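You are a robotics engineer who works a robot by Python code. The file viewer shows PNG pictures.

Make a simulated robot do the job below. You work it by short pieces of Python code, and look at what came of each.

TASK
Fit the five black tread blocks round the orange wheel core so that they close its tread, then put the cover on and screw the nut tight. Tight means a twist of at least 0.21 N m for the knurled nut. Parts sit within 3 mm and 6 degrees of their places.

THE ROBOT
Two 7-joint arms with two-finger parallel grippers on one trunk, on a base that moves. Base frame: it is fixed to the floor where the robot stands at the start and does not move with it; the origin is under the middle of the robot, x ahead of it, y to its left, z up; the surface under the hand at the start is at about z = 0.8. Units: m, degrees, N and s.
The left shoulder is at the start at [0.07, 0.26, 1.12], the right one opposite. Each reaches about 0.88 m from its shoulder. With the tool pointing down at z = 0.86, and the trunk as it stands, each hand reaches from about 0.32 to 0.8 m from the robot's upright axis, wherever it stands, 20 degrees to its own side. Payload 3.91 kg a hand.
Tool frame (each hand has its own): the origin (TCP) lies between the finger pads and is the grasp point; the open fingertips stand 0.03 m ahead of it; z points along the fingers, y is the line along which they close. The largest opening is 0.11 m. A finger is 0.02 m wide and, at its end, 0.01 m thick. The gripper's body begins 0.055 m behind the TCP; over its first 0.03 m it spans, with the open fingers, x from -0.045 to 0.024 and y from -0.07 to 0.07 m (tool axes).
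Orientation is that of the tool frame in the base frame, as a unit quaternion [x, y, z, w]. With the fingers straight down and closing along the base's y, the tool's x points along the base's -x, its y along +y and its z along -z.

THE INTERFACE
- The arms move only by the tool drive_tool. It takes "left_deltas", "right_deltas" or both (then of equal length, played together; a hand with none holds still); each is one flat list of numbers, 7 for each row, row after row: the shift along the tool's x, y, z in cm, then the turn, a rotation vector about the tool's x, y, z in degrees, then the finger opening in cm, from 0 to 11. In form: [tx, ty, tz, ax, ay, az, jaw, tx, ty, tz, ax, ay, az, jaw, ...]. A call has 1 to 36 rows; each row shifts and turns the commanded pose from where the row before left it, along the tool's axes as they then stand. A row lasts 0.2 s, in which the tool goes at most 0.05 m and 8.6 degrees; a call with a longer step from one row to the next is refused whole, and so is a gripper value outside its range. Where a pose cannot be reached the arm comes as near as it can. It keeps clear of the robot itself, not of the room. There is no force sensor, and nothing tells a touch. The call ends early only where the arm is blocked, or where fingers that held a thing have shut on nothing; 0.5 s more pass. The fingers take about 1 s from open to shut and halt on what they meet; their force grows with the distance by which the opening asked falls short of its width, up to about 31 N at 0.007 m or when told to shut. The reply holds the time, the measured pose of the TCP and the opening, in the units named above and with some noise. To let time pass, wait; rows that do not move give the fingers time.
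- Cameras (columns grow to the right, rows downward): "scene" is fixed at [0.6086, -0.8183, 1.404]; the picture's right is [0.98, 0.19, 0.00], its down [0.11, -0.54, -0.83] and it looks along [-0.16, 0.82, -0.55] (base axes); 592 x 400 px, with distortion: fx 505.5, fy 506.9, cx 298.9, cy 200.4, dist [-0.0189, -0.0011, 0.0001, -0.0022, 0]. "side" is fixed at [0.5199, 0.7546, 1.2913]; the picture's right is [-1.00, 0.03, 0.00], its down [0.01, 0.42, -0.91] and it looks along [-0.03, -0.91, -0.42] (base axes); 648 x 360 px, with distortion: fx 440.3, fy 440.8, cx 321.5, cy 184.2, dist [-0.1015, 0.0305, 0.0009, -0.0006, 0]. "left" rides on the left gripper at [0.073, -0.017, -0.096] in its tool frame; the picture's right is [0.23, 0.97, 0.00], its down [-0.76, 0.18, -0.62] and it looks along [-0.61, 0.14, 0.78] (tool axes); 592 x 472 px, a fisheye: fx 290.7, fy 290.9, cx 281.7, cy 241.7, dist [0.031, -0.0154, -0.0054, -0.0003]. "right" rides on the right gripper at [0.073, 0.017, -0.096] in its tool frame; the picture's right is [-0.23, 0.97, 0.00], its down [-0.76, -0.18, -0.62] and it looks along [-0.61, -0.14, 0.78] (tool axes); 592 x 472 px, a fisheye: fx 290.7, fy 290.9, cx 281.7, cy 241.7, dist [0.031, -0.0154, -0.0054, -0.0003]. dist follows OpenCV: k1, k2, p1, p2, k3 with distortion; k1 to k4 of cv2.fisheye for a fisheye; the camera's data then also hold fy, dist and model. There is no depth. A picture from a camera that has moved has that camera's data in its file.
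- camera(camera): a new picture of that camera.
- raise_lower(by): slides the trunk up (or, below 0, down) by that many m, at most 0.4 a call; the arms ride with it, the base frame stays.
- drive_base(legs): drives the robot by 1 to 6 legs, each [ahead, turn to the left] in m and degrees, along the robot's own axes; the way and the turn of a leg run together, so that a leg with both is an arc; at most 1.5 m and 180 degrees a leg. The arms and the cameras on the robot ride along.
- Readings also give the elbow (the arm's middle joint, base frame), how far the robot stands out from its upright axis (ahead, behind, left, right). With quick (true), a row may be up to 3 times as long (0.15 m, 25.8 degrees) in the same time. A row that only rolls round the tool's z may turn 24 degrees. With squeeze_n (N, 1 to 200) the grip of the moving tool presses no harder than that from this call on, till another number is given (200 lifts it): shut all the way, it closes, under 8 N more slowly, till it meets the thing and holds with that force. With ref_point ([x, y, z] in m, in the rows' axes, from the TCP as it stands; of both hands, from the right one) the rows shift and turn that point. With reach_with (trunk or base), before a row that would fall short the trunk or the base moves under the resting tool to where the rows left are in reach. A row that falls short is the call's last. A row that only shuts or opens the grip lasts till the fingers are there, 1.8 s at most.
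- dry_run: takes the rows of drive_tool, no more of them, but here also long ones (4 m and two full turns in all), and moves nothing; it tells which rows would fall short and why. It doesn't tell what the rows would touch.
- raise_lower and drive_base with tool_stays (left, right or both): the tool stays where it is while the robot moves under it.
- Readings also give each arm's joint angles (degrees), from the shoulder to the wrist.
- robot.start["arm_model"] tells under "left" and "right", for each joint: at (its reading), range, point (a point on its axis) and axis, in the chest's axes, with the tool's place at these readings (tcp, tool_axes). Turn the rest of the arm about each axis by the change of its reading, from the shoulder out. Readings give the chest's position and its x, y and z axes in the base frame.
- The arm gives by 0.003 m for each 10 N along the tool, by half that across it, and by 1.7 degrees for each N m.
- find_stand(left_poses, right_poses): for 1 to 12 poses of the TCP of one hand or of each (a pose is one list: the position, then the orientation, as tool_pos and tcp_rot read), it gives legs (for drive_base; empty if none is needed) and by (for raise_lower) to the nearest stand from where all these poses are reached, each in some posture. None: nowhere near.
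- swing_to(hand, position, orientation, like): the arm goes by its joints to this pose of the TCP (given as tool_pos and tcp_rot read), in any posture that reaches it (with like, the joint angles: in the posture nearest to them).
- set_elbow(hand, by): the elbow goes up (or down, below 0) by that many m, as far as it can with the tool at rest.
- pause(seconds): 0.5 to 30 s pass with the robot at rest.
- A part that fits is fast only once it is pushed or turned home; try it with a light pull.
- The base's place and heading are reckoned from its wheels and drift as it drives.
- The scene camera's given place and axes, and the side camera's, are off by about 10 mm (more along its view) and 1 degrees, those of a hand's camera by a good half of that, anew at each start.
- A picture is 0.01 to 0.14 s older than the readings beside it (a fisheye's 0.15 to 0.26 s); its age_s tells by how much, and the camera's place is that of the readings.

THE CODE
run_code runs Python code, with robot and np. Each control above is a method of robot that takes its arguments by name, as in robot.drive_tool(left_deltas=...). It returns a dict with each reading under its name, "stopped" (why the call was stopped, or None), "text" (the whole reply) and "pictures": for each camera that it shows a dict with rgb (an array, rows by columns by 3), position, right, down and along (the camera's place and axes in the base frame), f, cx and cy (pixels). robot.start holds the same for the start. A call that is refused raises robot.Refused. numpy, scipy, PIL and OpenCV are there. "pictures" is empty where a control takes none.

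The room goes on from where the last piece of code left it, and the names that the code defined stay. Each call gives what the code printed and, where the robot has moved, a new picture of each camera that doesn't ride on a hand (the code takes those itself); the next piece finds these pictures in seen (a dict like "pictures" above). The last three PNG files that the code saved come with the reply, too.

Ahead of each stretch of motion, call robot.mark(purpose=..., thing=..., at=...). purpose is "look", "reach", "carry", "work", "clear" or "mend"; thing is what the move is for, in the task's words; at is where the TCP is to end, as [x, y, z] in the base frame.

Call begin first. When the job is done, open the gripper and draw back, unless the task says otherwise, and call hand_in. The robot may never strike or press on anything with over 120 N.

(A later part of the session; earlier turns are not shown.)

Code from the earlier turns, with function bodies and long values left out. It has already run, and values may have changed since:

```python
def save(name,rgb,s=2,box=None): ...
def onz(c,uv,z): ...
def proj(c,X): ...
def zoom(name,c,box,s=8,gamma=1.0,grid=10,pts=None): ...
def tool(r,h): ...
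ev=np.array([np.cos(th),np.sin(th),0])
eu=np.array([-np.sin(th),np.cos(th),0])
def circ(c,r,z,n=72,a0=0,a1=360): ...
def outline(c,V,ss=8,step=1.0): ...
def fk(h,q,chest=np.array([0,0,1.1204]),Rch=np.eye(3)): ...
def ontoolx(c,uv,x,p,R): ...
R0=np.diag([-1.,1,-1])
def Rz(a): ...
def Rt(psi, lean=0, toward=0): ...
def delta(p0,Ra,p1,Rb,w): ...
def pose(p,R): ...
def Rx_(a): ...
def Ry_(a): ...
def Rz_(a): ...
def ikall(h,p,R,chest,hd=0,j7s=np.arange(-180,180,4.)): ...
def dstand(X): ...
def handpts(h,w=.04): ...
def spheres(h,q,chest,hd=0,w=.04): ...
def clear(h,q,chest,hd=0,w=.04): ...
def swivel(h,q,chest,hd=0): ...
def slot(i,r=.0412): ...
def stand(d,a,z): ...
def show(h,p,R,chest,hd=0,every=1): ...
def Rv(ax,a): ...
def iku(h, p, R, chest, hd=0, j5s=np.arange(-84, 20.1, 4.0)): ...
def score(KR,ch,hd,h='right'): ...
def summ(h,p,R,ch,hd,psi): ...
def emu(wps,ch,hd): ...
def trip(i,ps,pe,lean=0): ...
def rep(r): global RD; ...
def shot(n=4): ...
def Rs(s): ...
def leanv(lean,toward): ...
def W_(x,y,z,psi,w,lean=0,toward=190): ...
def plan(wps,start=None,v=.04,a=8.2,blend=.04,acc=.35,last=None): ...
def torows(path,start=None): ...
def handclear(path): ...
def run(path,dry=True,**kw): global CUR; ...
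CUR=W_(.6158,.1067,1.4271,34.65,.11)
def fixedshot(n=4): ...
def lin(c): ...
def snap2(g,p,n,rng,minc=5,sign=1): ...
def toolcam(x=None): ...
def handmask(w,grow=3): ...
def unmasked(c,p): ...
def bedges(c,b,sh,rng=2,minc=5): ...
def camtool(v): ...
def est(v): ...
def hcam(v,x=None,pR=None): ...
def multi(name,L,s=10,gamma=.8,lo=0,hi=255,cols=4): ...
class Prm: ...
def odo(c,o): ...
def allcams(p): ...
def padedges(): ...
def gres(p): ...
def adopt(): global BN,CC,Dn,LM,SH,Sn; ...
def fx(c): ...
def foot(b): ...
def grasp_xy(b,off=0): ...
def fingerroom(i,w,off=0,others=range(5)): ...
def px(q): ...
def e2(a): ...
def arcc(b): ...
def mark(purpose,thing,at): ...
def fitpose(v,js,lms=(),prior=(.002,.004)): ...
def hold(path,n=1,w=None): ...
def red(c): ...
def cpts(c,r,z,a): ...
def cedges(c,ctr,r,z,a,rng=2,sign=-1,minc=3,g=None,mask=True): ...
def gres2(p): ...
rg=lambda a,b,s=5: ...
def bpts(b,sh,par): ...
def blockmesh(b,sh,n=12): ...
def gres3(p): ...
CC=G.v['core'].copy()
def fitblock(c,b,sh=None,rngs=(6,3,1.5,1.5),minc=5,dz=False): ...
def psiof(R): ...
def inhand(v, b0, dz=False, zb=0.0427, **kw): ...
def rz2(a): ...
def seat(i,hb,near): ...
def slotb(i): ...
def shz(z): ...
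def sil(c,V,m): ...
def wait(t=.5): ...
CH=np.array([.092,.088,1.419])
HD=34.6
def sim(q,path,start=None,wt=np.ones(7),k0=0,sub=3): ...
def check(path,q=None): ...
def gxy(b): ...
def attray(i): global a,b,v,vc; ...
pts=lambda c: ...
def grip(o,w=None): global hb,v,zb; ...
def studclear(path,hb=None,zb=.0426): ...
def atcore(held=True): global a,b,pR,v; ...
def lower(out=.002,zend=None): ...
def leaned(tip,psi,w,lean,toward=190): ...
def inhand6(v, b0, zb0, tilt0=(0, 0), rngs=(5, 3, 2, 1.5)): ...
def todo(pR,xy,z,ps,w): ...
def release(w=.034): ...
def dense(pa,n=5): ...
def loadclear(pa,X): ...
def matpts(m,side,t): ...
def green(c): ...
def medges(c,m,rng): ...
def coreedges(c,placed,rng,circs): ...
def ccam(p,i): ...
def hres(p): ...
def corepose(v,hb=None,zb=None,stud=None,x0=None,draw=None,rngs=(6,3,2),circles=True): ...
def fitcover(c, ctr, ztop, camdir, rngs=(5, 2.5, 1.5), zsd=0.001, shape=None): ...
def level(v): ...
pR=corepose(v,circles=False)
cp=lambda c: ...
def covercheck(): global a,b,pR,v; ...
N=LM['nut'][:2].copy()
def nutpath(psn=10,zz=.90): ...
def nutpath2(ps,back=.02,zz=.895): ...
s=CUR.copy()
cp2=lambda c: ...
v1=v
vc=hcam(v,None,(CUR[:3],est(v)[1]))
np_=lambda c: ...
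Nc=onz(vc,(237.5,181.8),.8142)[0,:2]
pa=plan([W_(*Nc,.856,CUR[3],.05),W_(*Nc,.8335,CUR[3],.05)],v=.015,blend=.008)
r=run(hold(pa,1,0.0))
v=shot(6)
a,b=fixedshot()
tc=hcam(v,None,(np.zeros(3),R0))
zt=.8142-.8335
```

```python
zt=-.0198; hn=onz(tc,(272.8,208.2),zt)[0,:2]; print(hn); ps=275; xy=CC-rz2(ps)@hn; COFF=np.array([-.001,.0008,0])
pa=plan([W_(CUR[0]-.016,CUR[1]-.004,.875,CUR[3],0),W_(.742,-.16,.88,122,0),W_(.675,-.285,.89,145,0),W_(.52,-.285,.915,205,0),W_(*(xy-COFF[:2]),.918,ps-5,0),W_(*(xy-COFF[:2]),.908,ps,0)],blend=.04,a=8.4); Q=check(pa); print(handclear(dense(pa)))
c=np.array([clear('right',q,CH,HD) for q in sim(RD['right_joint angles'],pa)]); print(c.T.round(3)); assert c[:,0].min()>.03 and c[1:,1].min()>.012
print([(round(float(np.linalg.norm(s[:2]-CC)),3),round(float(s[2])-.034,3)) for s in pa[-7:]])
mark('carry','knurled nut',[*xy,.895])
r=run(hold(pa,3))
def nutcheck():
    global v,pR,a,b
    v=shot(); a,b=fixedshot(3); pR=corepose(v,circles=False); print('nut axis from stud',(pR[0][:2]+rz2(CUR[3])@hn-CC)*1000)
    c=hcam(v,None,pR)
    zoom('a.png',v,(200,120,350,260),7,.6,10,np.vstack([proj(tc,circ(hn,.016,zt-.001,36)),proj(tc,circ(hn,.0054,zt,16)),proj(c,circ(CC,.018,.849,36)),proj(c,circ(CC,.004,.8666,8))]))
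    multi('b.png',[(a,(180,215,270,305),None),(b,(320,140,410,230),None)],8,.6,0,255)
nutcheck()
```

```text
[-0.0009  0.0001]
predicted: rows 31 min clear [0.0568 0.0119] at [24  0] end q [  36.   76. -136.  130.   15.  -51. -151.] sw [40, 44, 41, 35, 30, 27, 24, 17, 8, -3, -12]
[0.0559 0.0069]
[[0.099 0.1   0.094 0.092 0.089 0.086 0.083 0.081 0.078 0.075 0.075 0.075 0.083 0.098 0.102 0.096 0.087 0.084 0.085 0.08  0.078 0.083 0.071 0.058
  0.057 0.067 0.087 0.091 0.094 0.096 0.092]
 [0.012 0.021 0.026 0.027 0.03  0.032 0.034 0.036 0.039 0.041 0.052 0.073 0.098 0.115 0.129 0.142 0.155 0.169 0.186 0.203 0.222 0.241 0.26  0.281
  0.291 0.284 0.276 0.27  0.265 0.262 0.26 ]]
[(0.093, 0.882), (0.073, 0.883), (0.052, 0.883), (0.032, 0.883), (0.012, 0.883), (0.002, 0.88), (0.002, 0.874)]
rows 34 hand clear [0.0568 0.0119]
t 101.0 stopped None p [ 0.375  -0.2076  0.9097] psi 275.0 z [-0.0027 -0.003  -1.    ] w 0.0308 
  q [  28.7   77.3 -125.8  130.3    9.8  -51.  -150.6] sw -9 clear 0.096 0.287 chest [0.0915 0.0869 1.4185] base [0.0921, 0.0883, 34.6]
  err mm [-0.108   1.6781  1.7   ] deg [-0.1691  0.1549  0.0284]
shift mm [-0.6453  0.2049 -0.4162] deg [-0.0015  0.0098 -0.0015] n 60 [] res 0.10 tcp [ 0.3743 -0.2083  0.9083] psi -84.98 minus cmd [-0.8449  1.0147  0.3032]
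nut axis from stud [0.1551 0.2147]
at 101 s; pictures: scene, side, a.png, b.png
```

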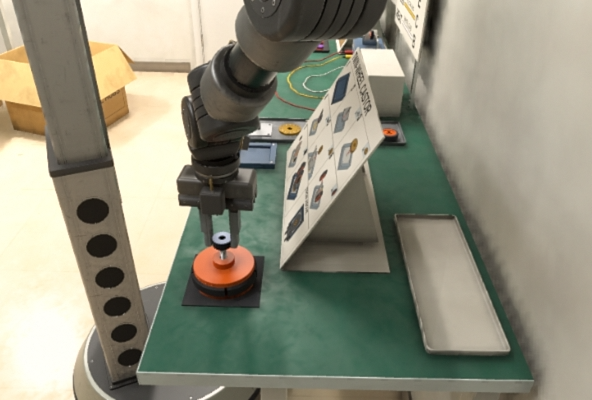

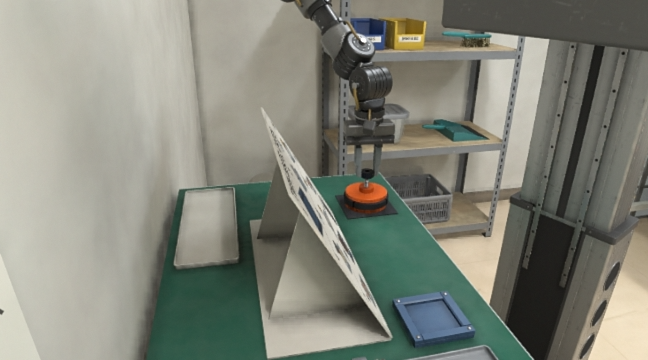

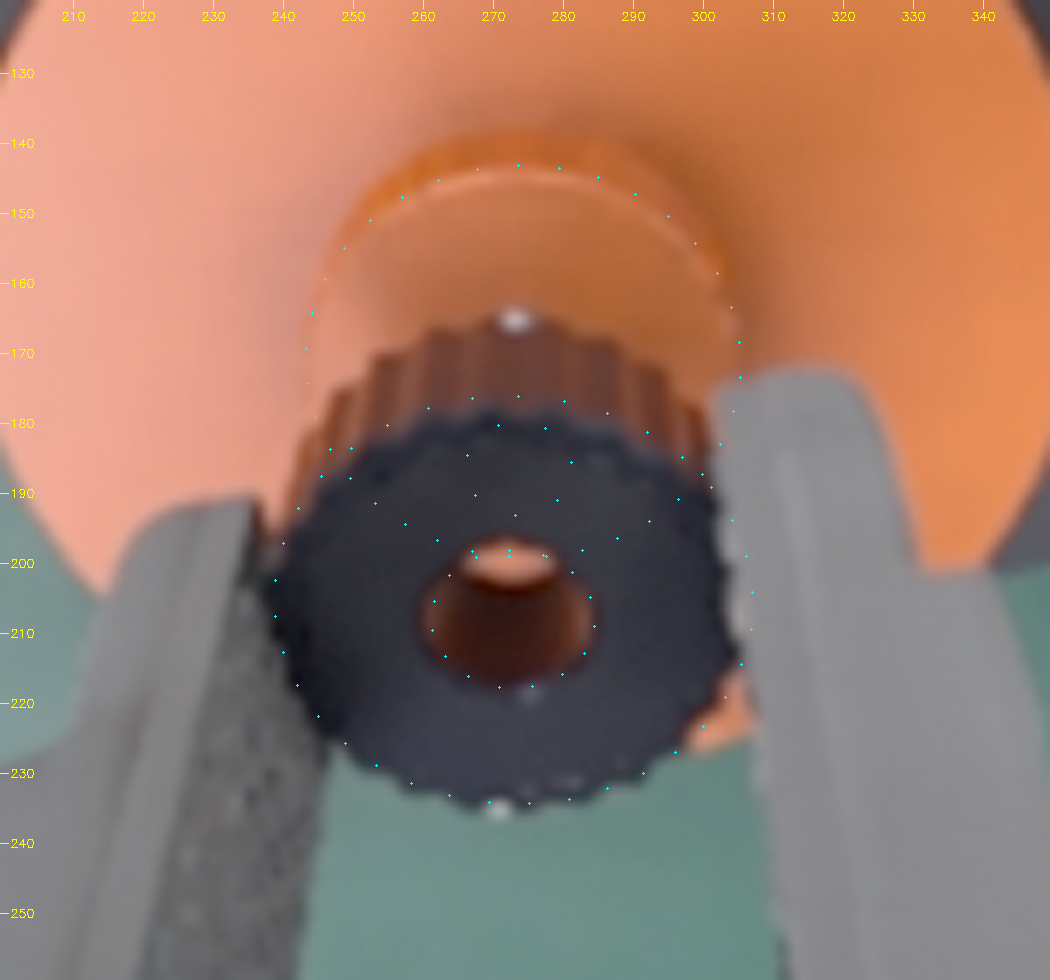

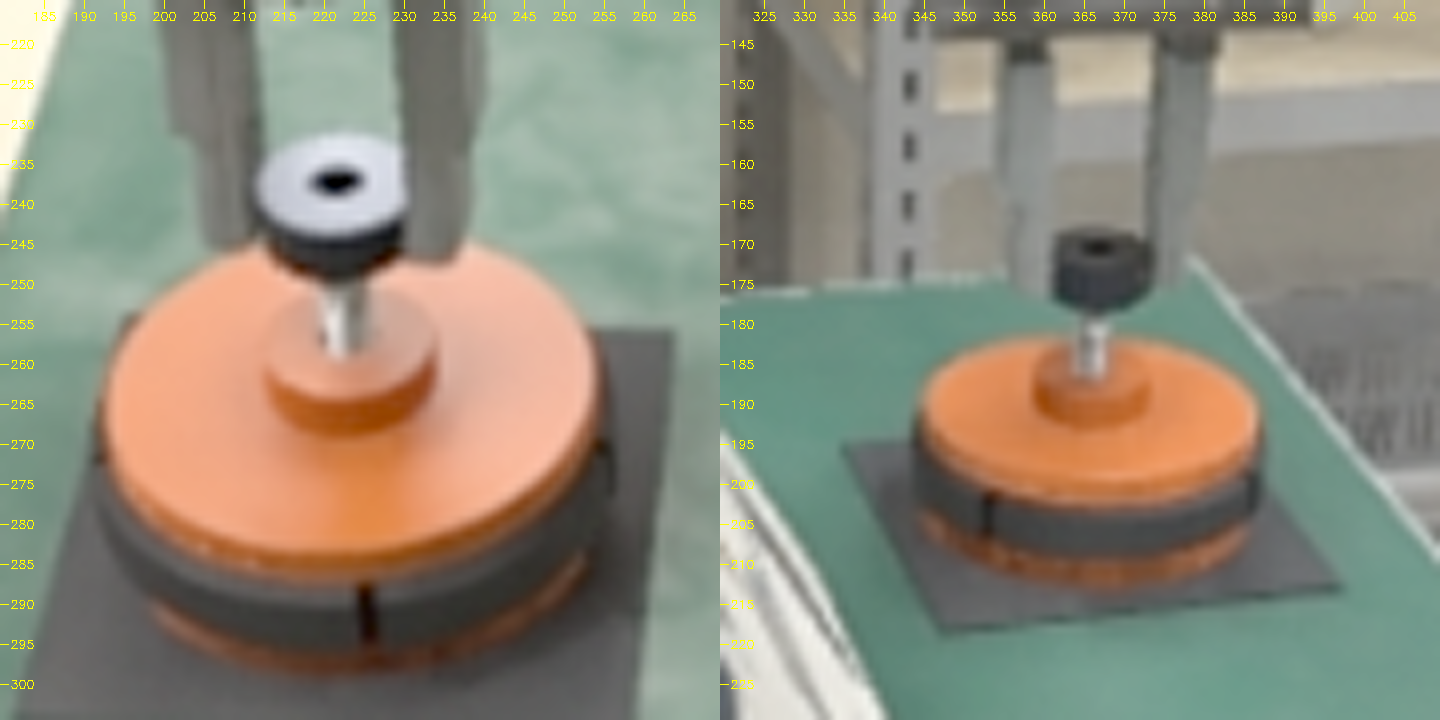

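```python
r=run(hold(plan([todo(pR,xy,.8935,ps,0)],v=.006,acc=.6),2)); nutcheck()
print(robot.dry_run(right_deltas=[0,0,.02,0,0,20,0]*14)['text'])
```

```text
rows 6 hand clear [0.1012 0.4165]
t 102.3 stopped None p [ 0.3761 -0.2089  0.8954] psi 274.9 z [ 0.0001 -0.0028 -1.    ] w 0.0308 
  q [  27.9   75.3 -125.5  127.7   10.1  -50.3 -149.6] sw -10 clear 0.090 0.285 chest [0.0906 0.0879 1.4199] base [0.0921, 0.0883, 34.6]
  err mm [1.1471 0.5928 2.2032] deg [-0.1619 -0.007  -0.0314]
shift mm [-1.3782  0.3527  0.5851] deg [ 0.0024  0.0192 -0.0044] n 59 [] res 0.10 tcp [ 0.374  -0.2089  0.8943] psi -85.01 minus cmd [-0.9919  0.5878  1.08  ]
nut axis from stud [-0.1466 -0.4269]
every row is in reach
at 102 s; pictures: scene, side, a.png, b.png
```

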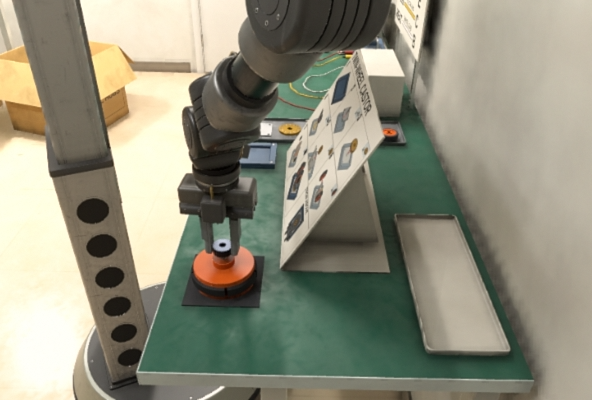

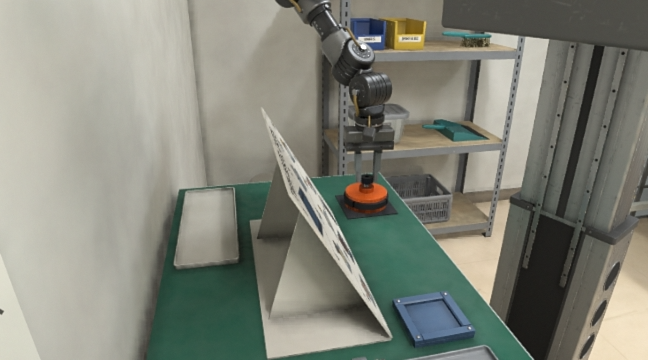

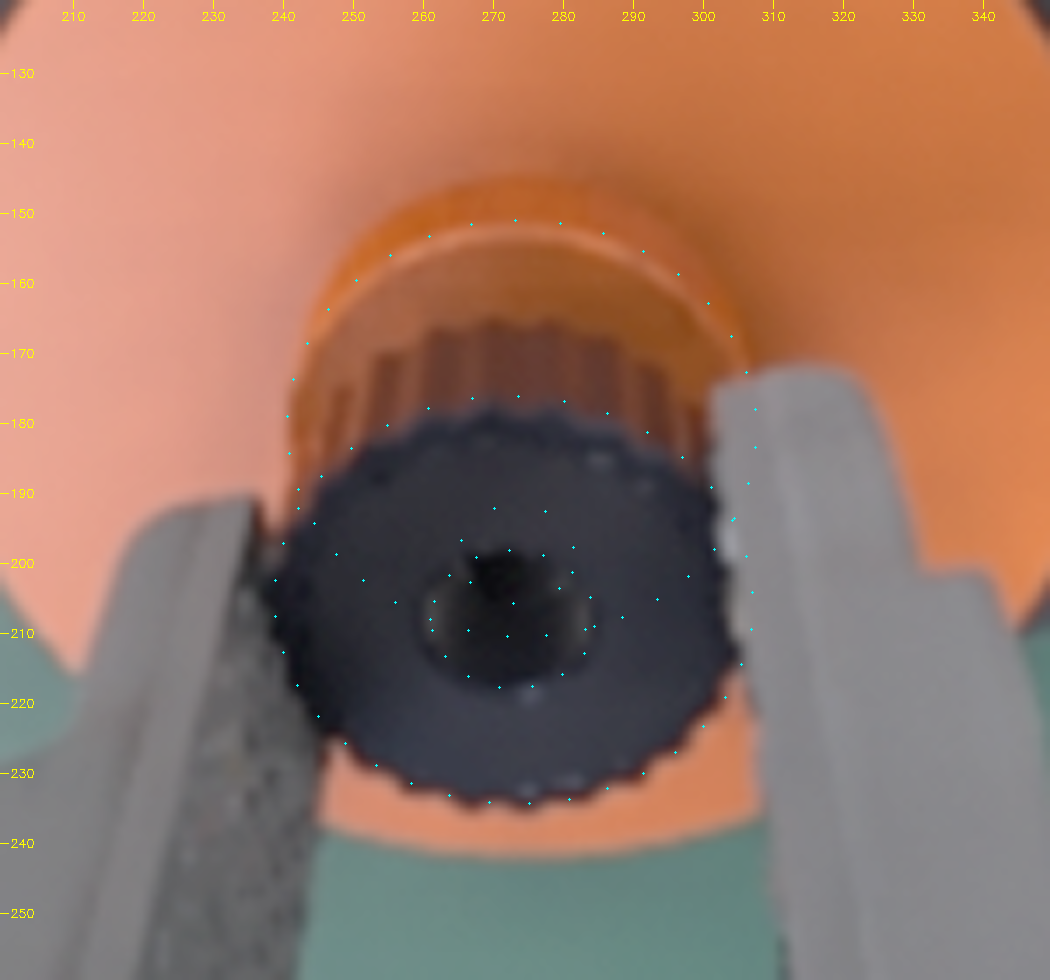

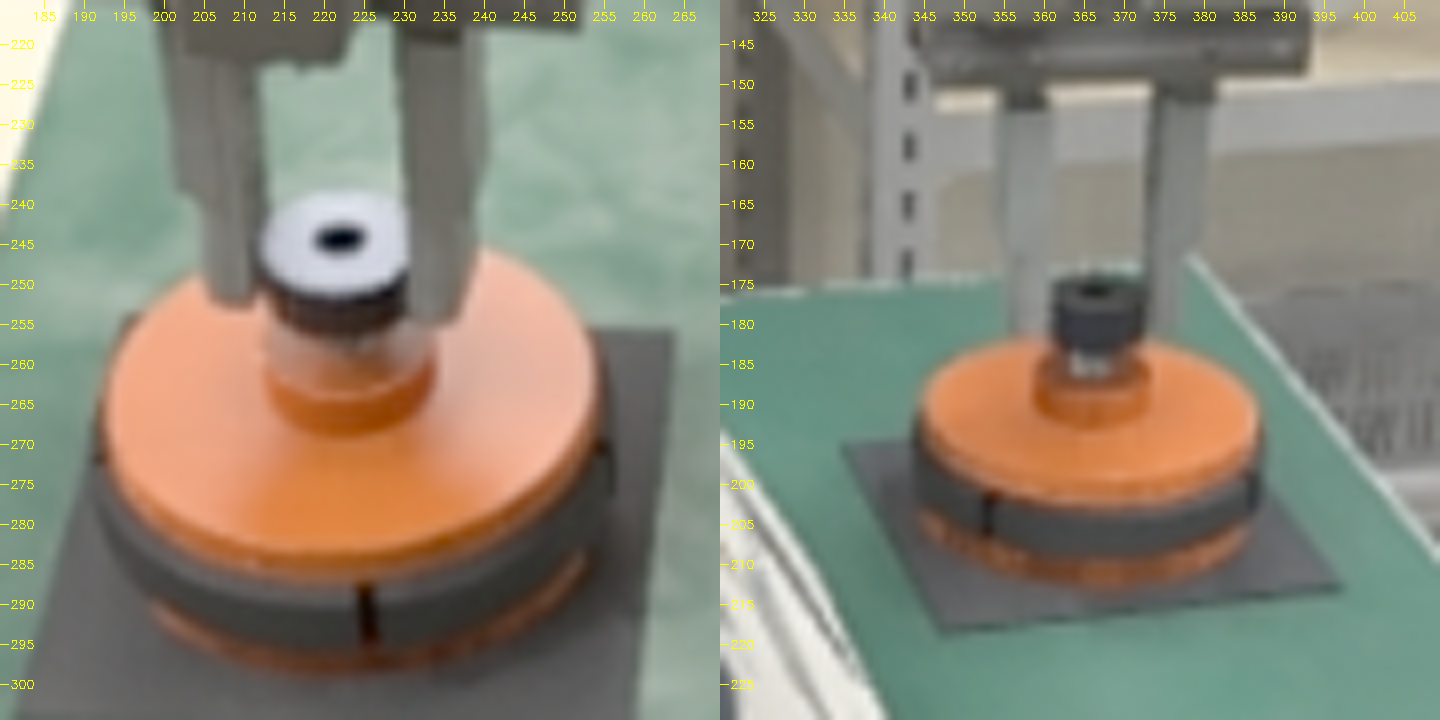

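```python
s=todo(pR,xy,.89,ps,0); s[2]=CUR[2]-.0062
r=run(hold(plan([s],v=.004,acc=.8),3)); nutcheck()
```

```text
rows 5 hand clear [0.0979 0.4164]
t 103.4 stopped None p [ 0.3738 -0.21    0.8904] psi 274.9 z [ 0.0002 -0.0057 -1.    ] w 0.0307 
  q [  27.8   74.8 -125.4  127.    10.   -50.3 -149.2] sw -10 clear 0.088 0.285 chest [0.0902 0.0878 1.4199] base [0.0921, 0.0883, 34.6]
  err mm [-1.2999 -0.9341  3.4032] deg [-0.3238 -0.0141 -0.0403]
shift mm [-0.0595  0.2801  1.5284] deg [-0.006  -0.0008  0.0071] n 56 [] res 0.09 tcp [ 0.3742 -0.2088  0.8902] psi -85.03 minus cmd [-0.9293  0.2162  3.2296]
nut axis from stud [ 0.0628 -0.3716]
at 103 s; pictures: scene, side, a.png, b.png
```

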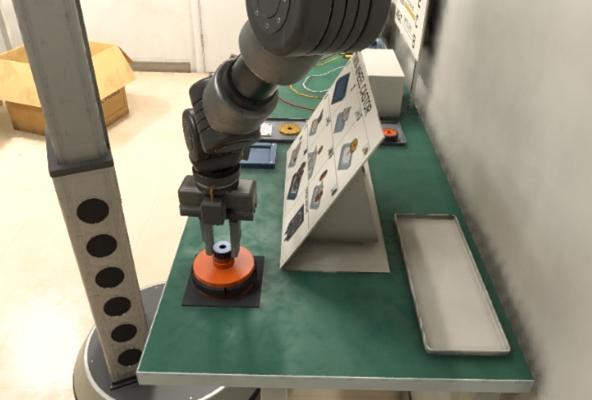

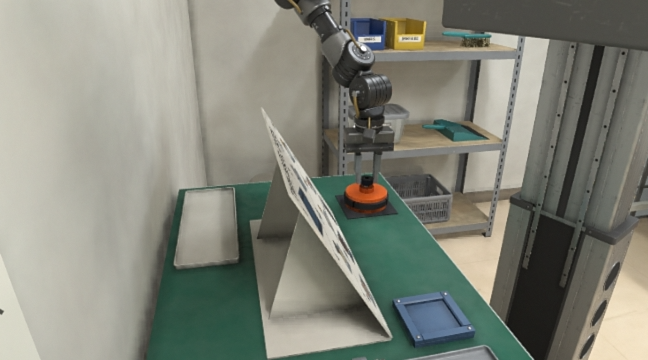

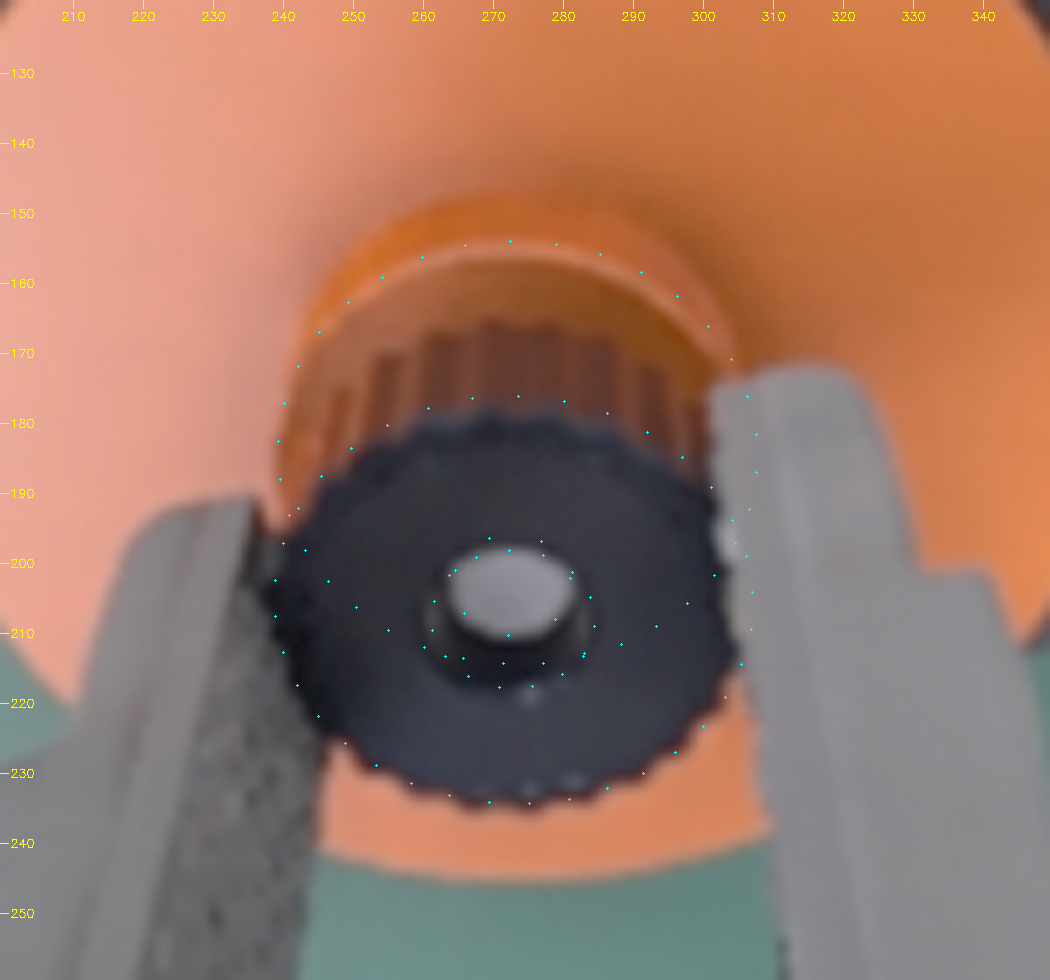

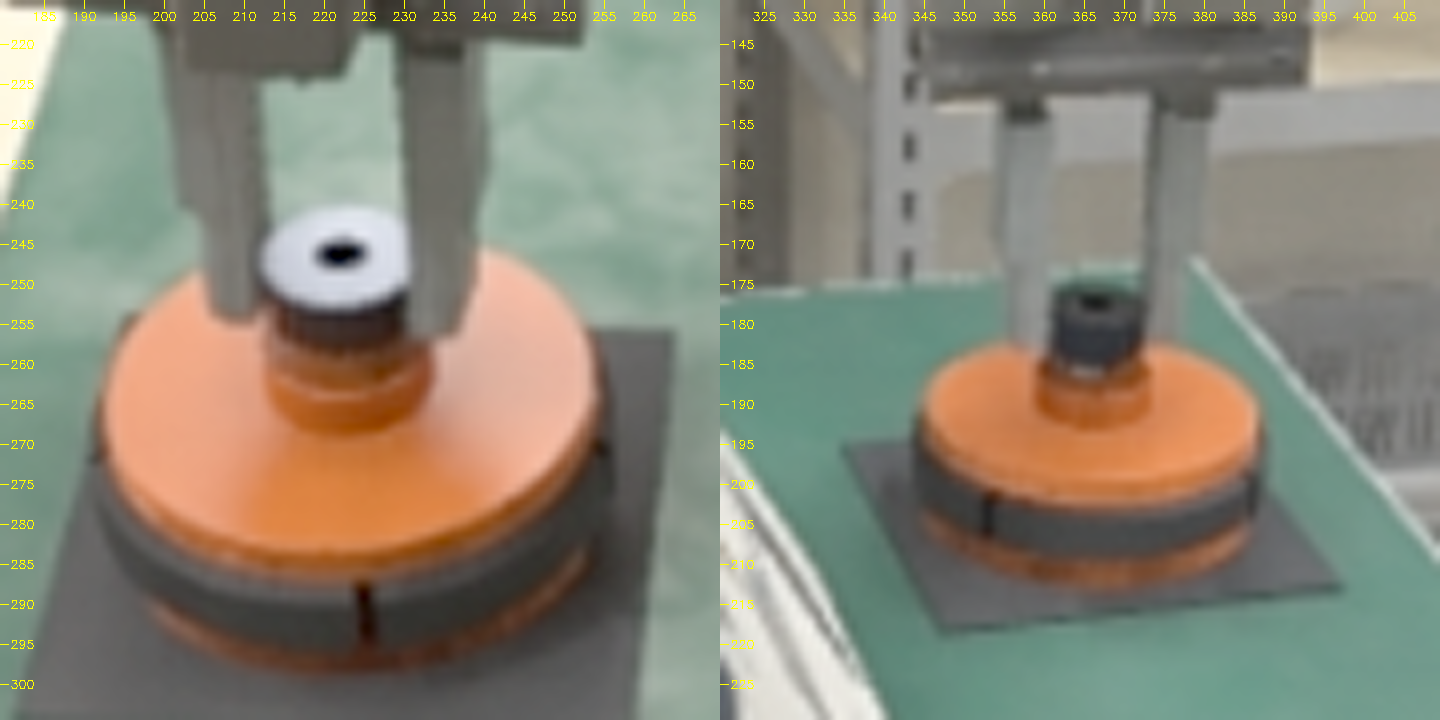

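```python
AX=CC-np.array([-.001,.0006])
def screw(deg,dz,step=19,w=0.0):
    n=int(np.ceil(abs(deg)/step+.5)); st=np.ones(n)
    if n>2: st[0]=st[-1]=.65
    f=np.cumsum(st)/st.sum(); d0=CUR[:2]-(AX-rz2(CUR[3])@hn)
    return np.array([W_(*(AX-rz2(CUR[3]-deg*t)@hn+d0*(1-t)),CUR[2]+dz*t,CUR[3]-deg*t,w) for t in f])
mark('work','knurled nut',[*CC,.883])
r=run(hold(screw(150,-.0008),2)); nutcheck()
```

```text
rows 11 hand clear [0.0848 0.3643]
t 105.7 stopped None p [ 0.3754 -0.2066  0.8915] psi 124.7 z [ 0.0019  0.0035 -1.    ] w 0.0307 
  q [  19.5   75.7 -115.3  126.9    8.1  -50.    -0.2] sw -8 clear 0.087 0.297 chest [0.0902 0.0884 1.4204] base [0.0921, 0.0883, 34.6]
  err mm [0.6033 0.7966 5.3032] deg [ 0.2032 -0.1058 -0.2665]
shift mm [-1.4073  1.1082  1.1552] deg [ 0.0045 -0.0294  0.5327] n 53 [] res 0.30 tcp [ 0.3732 -0.2059  0.8896] psi -234.60 minus cmd [-1.6254  1.538   3.4493]
nut axis from stud [-0.6254  0.938 ]
at 106 s; pictures: scene, side, a.png, b.png
```

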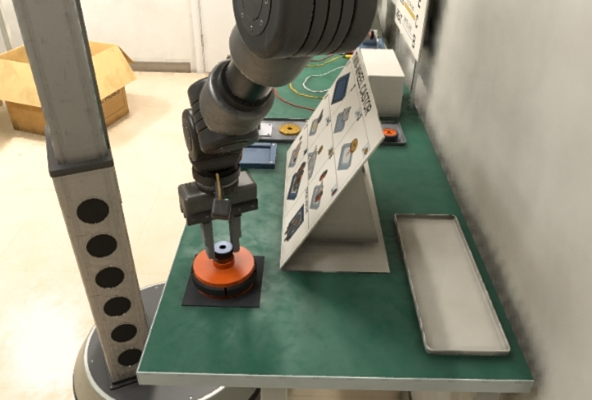

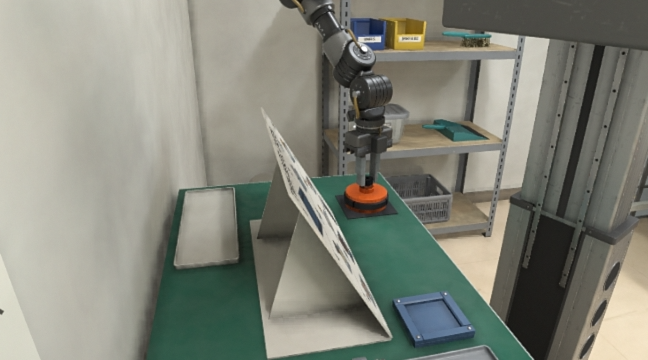

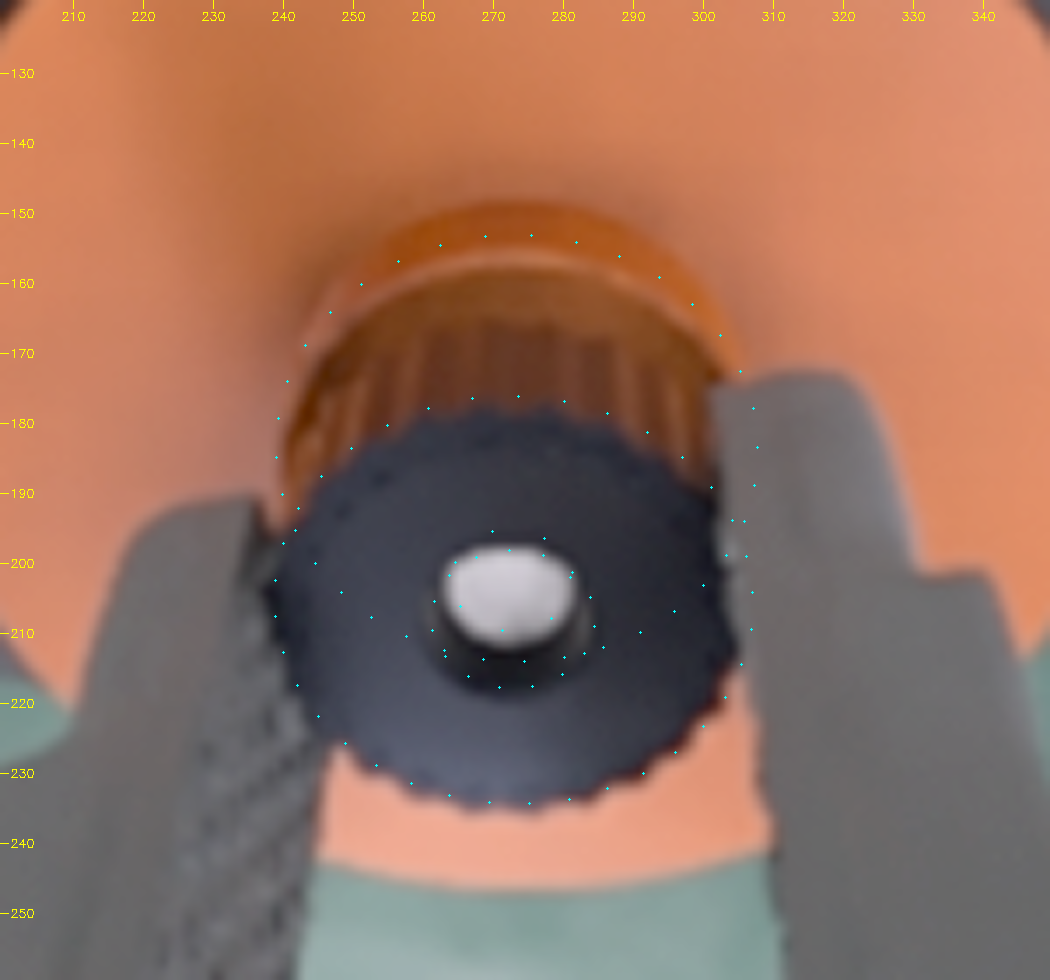

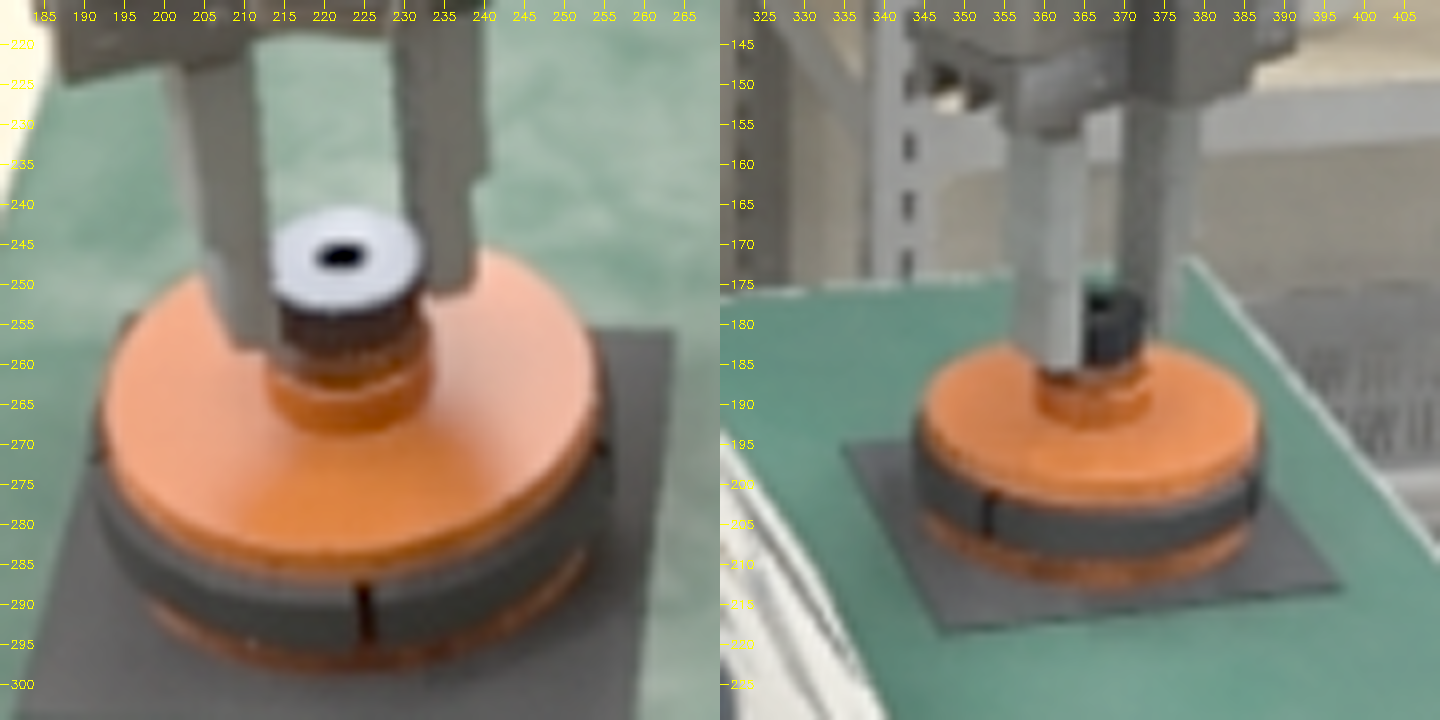

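```python
import inspect
mark('work','knurled nut',[AX[0],AX[1],0.888])
r=run(hold(screw(160,-0.0005),2))
print(r['right_tool_pos'],r['right_width'],r['right_joint angles'])
nutcheck()
```

```text
rows 11 hand clear [0.0965 0.4125]
t 108.0 stopped None p [ 0.3755 -0.2081  0.8896] psi 324.9 z [ 0.0007 -0.0044 -1.    ] w 0.0307 
  q [  17.1   76.  -111.9  126.6    6.5  -50.   159.8] sw -6 clear 0.088 0.300 chest [0.0903 0.0879 1.4196] base [0.0921, 0.0883, 34.6]
  err mm [-0.3086  0.7163  3.9032] deg [-0.2532 -0.0404 -0.0411]
[0.3755, -0.2081, 0.8896] 0.0307 [17.1, 76.0, -111.9, 126.6, 6.5, -50.0, 159.8]
shift mm [-0.598   0.1964  0.9937] deg [0.0203 0.0153 0.3623] n 59 [] res 0.21 tcp [ 0.3752 -0.2082  0.8887] psi -34.64 minus cmd [-0.563   0.6172  2.9888]
nut axis from stud [0.437  0.0172]
at 108 s; pictures: scene, side, a.png, b.png
```

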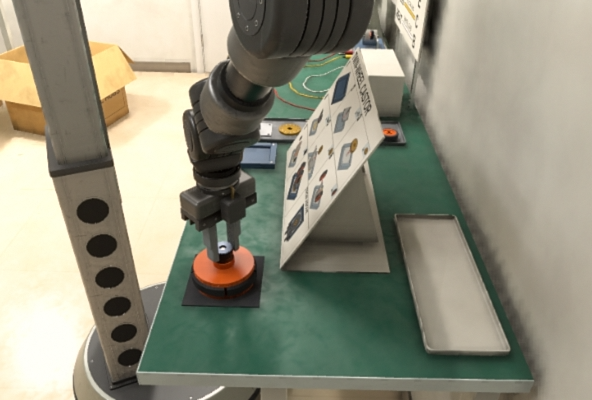

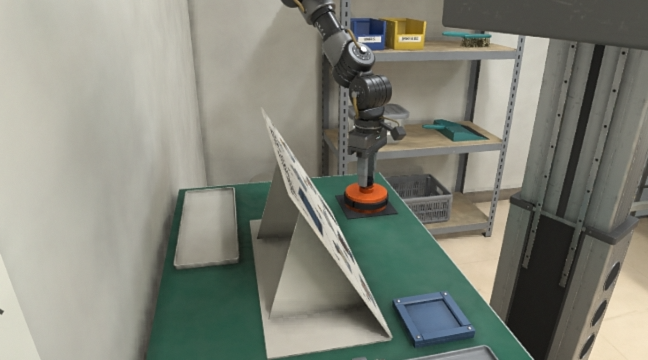

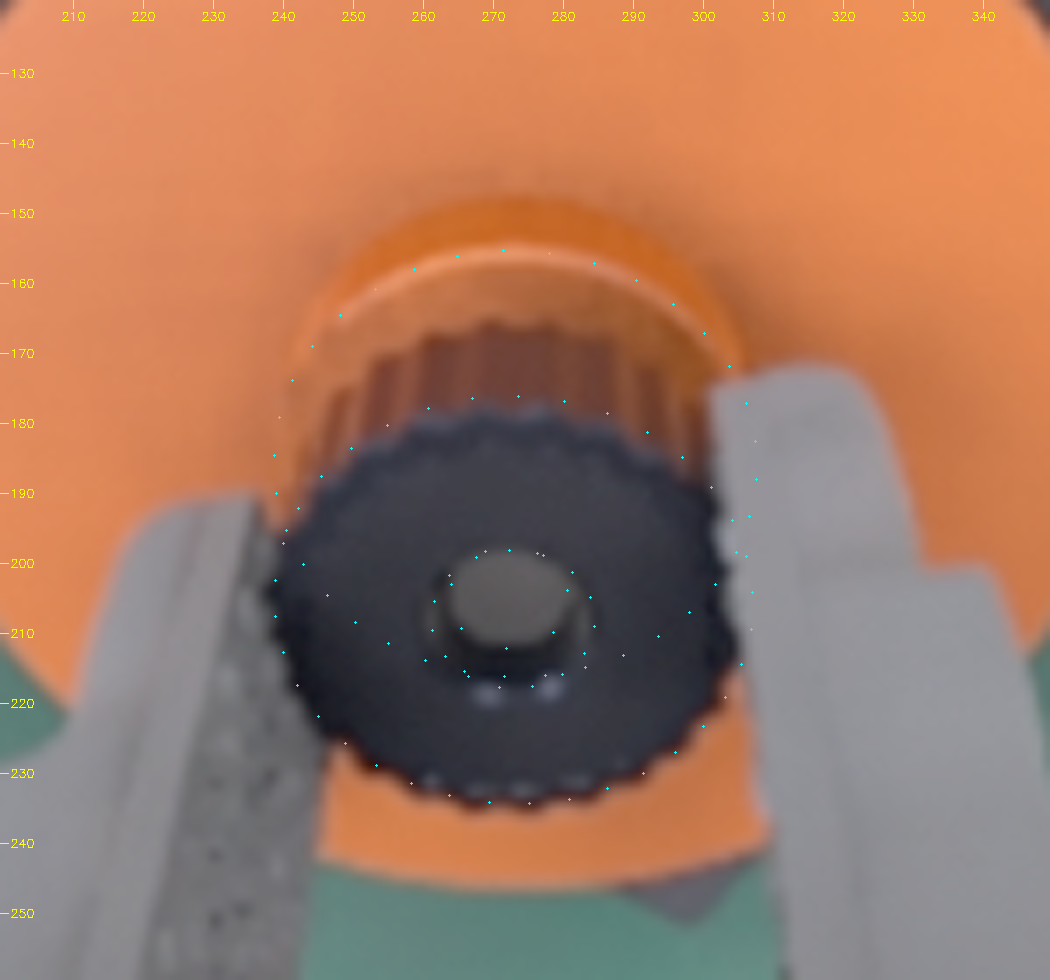

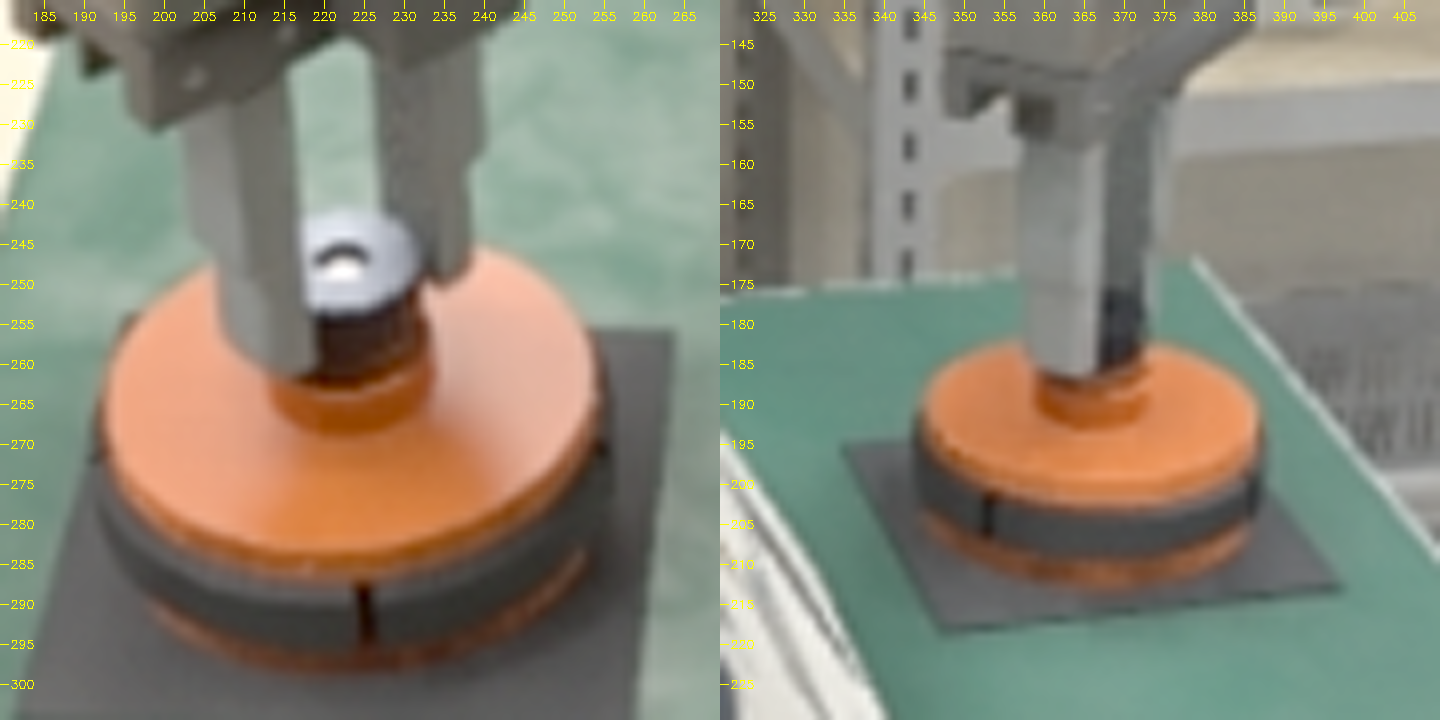

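```python
def rewind(deg,z,w=0.044):
    global CUR
    keep=CUR.copy()
    p0=CUR.copy(); p0[2]=z; p0[6]=0
    p1=p0.copy(); p1[6]=w
    n=int(np.ceil(deg/23+.7)); st=np.ones(n); st[0]=st[-1]=.65; f=np.cumsum(st)/st.sum()
    rest=[W_(*(p1[:2]+(AX-p1[:2])*t),z,p1[3]+deg*t,w) for t in f]
    return np.vstack([p0,p1]+rest)
P=rewind(320,0.8885)
print(np.round(np.array(torows(P)).reshape(-1,7),3))
print(robot.dry_run(right_deltas=torows(P))['text'])
mark('reach','knurled nut',P[-1][:3])
try:
    r=run(P); hn=np.zeros(2)
    print(r['right_tool_pos'],r['right_width'],r['right_joint angles'])
    nutcheck()
except robot.Refused as e:
    print('refused',e)
```

```text
[[  0.      0.     -0.28    0.      0.      0.      0.   ]
 [  0.      0.      0.      0.      0.      0.      4.4  ]
 [  0.004   0.001   0.      0.      0.    -14.545   4.4  ]
 [  0.006   0.003   0.      0.      0.    -22.378   4.4  ]
 [  0.004   0.004   0.      0.      0.    -22.378   4.4  ]
 [  0.002   0.006   0.      0.      0.    -22.378   4.4  ]
 [ -0.      0.006   0.      0.      0.    -22.378   4.4  ]
 [ -0.002   0.006   0.      0.      0.    -22.378   4.4  ]
 [ -0.004   0.004   0.      0.      0.    -22.378   4.4  ]
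 [ -0.006   0.002   0.      0.      0.    -22.378   4.4  ]
 [ -0.006  -0.      0.      0.      0.    -22.378   4.4  ]
 [ -0.006  -0.002   0.      0.      0.    -22.378   4.4  ]
 [ -0.004  -0.004   0.      0.      0.    -22.378   4.4  ]
 [ -0.002  -0.006   0.      0.      0.    -22.378   4.4  ]
 [  0.     -0.006   0.      0.      0.    -22.378   4.4  ]
 [  0.002  -0.006   0.      0.      0.    -22.378   4.4  ]
 [  0.003  -0.003   0.      0.      0.    -14.545   4.4  ]]
every row is in reach
rows 17 hand clear [0.0786 0.3628]
t 112.0 stopped None p [ 0.3748 -0.208   0.8895] psi 285.0 z [-0.0048  0.0037 -1.    ] w 0.0437 
  q [  26.3   74.8 -123.8  126.5   10.   -49.5 -159.6] sw -10 clear 0.078 0.285 chest [0.0923 0.0883 1.4192] base [0.0921, 0.0883, 34.6]
  err mm [-0.3775  0.1956  1.    ] deg [ 0.2093  0.2727 -0.0305]
[0.3748, -0.208, 0.8895] 0.0437 [26.3, 74.8, -123.8, 126.5, 10.0, -49.5, -159.6]
shift mm [-0.011   0.2169 -1.6036] deg [-0.0082 -0.0065 -0.1333] n 24 [] res 0.66 tcp [ 0.3748 -0.2075  0.8872] psi -75.13 minus cmd [-0.393   0.6583 -1.2546]
nut axis from stud [0.607  0.0583]
at 112 s; pictures: scene, side, a.png, b.png
```

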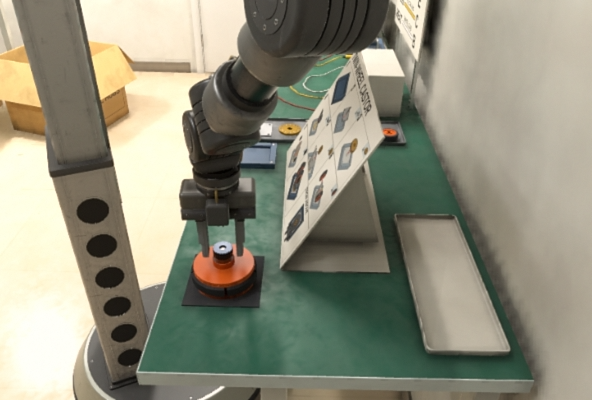

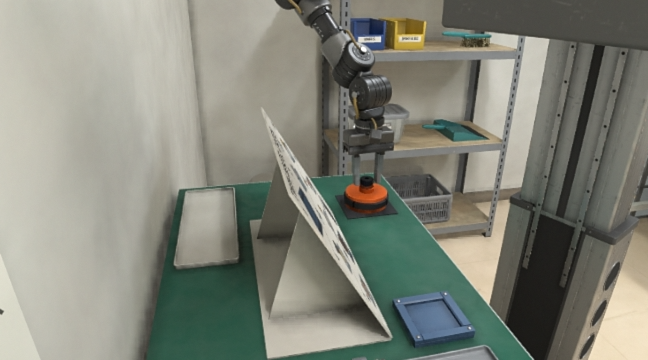

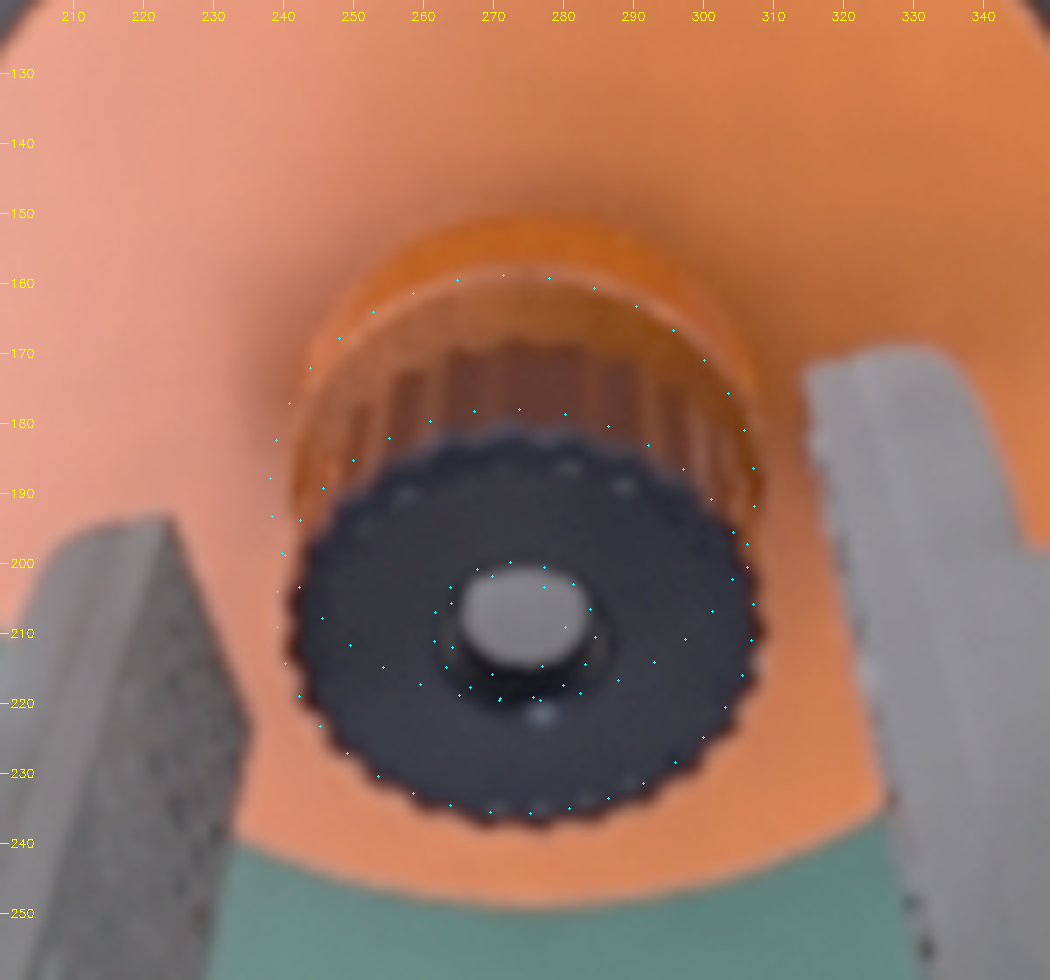

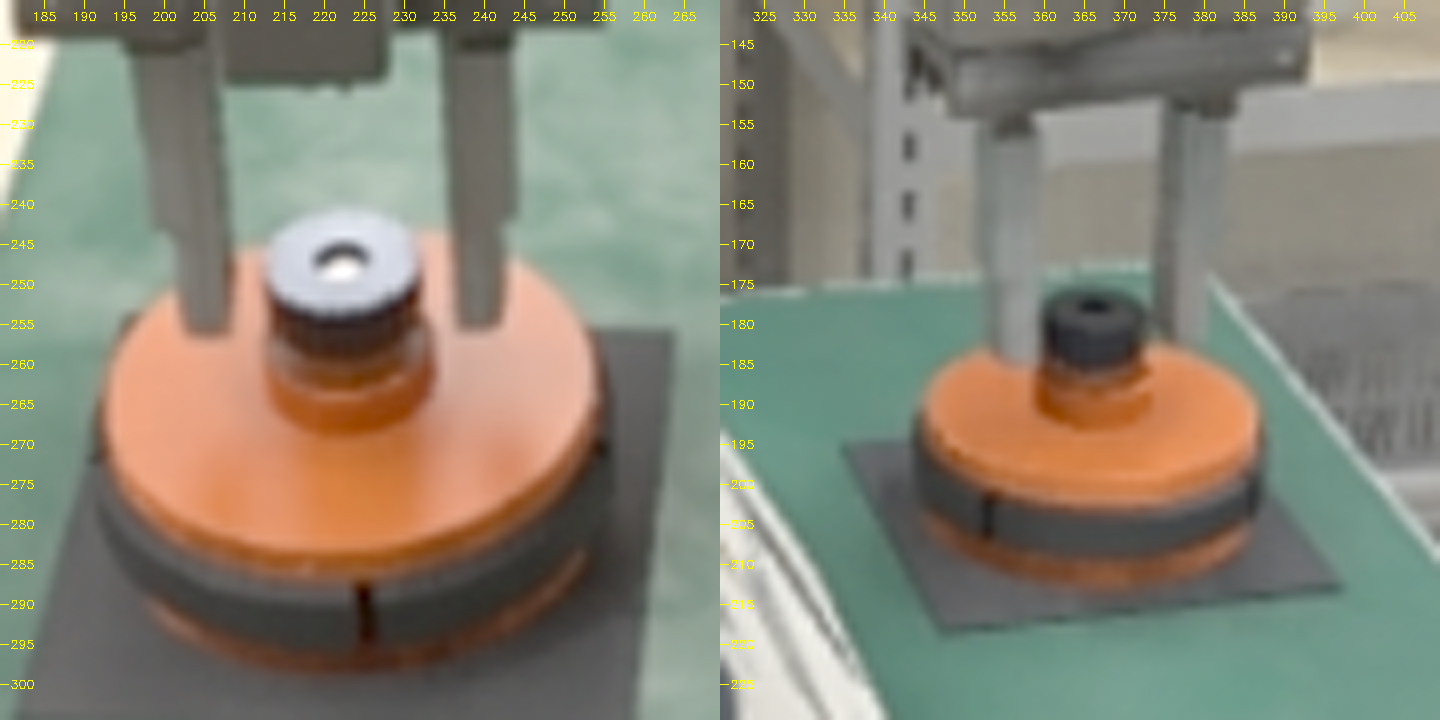

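```python
VN=[v]
def gripturn(deg,dz,step=22):
    p=CUR.copy(); p[6]=0
    return np.vstack([p,screw(deg,dz,step)])
P=gripturn(320,-0.003)
mark('work','knurled nut',P[-1][:3])
r=run(hold(P,2))
print(r['right_tool_pos'],r['right_width'],r['right_joint angles'])
nutcheck(); VN.append(v)
```

```text
rows 19 hand clear [0.0847 0.3634]
t 116.4 stopped None p [ 0.3748 -0.2076  0.8878] psi 324.5 z [-0.0031 -0.0032 -1.    ] w 0.03 
  q [  15.6   75.9 -110.   126.4    5.6  -49.9  160.6] sw -6 clear 0.086 0.300 chest [0.092  0.0888 1.4195] base [0.0921, 0.0883, 34.6]
  err mm [-0.3775  0.5956  2.3   ] deg [-0.1842  0.1783 -0.5128]
[0.3748, -0.2076, 0.8878] 0.03 [15.6, 75.9, -110.0, 126.4, 5.6, -49.9, 160.6]
shift mm [-1.5112  0.592   0.8924] deg [ 0.0299 -0.0001 -0.0551] n 59 [] res 0.10 tcp [ 0.3737 -0.2072  0.8876] psi -35.28 minus cmd [-1.4932  1.0117  2.1348]
nut axis from stud [-0.4932  0.4117]
at 116 s; pictures: scene, side, a.png, b.png
```

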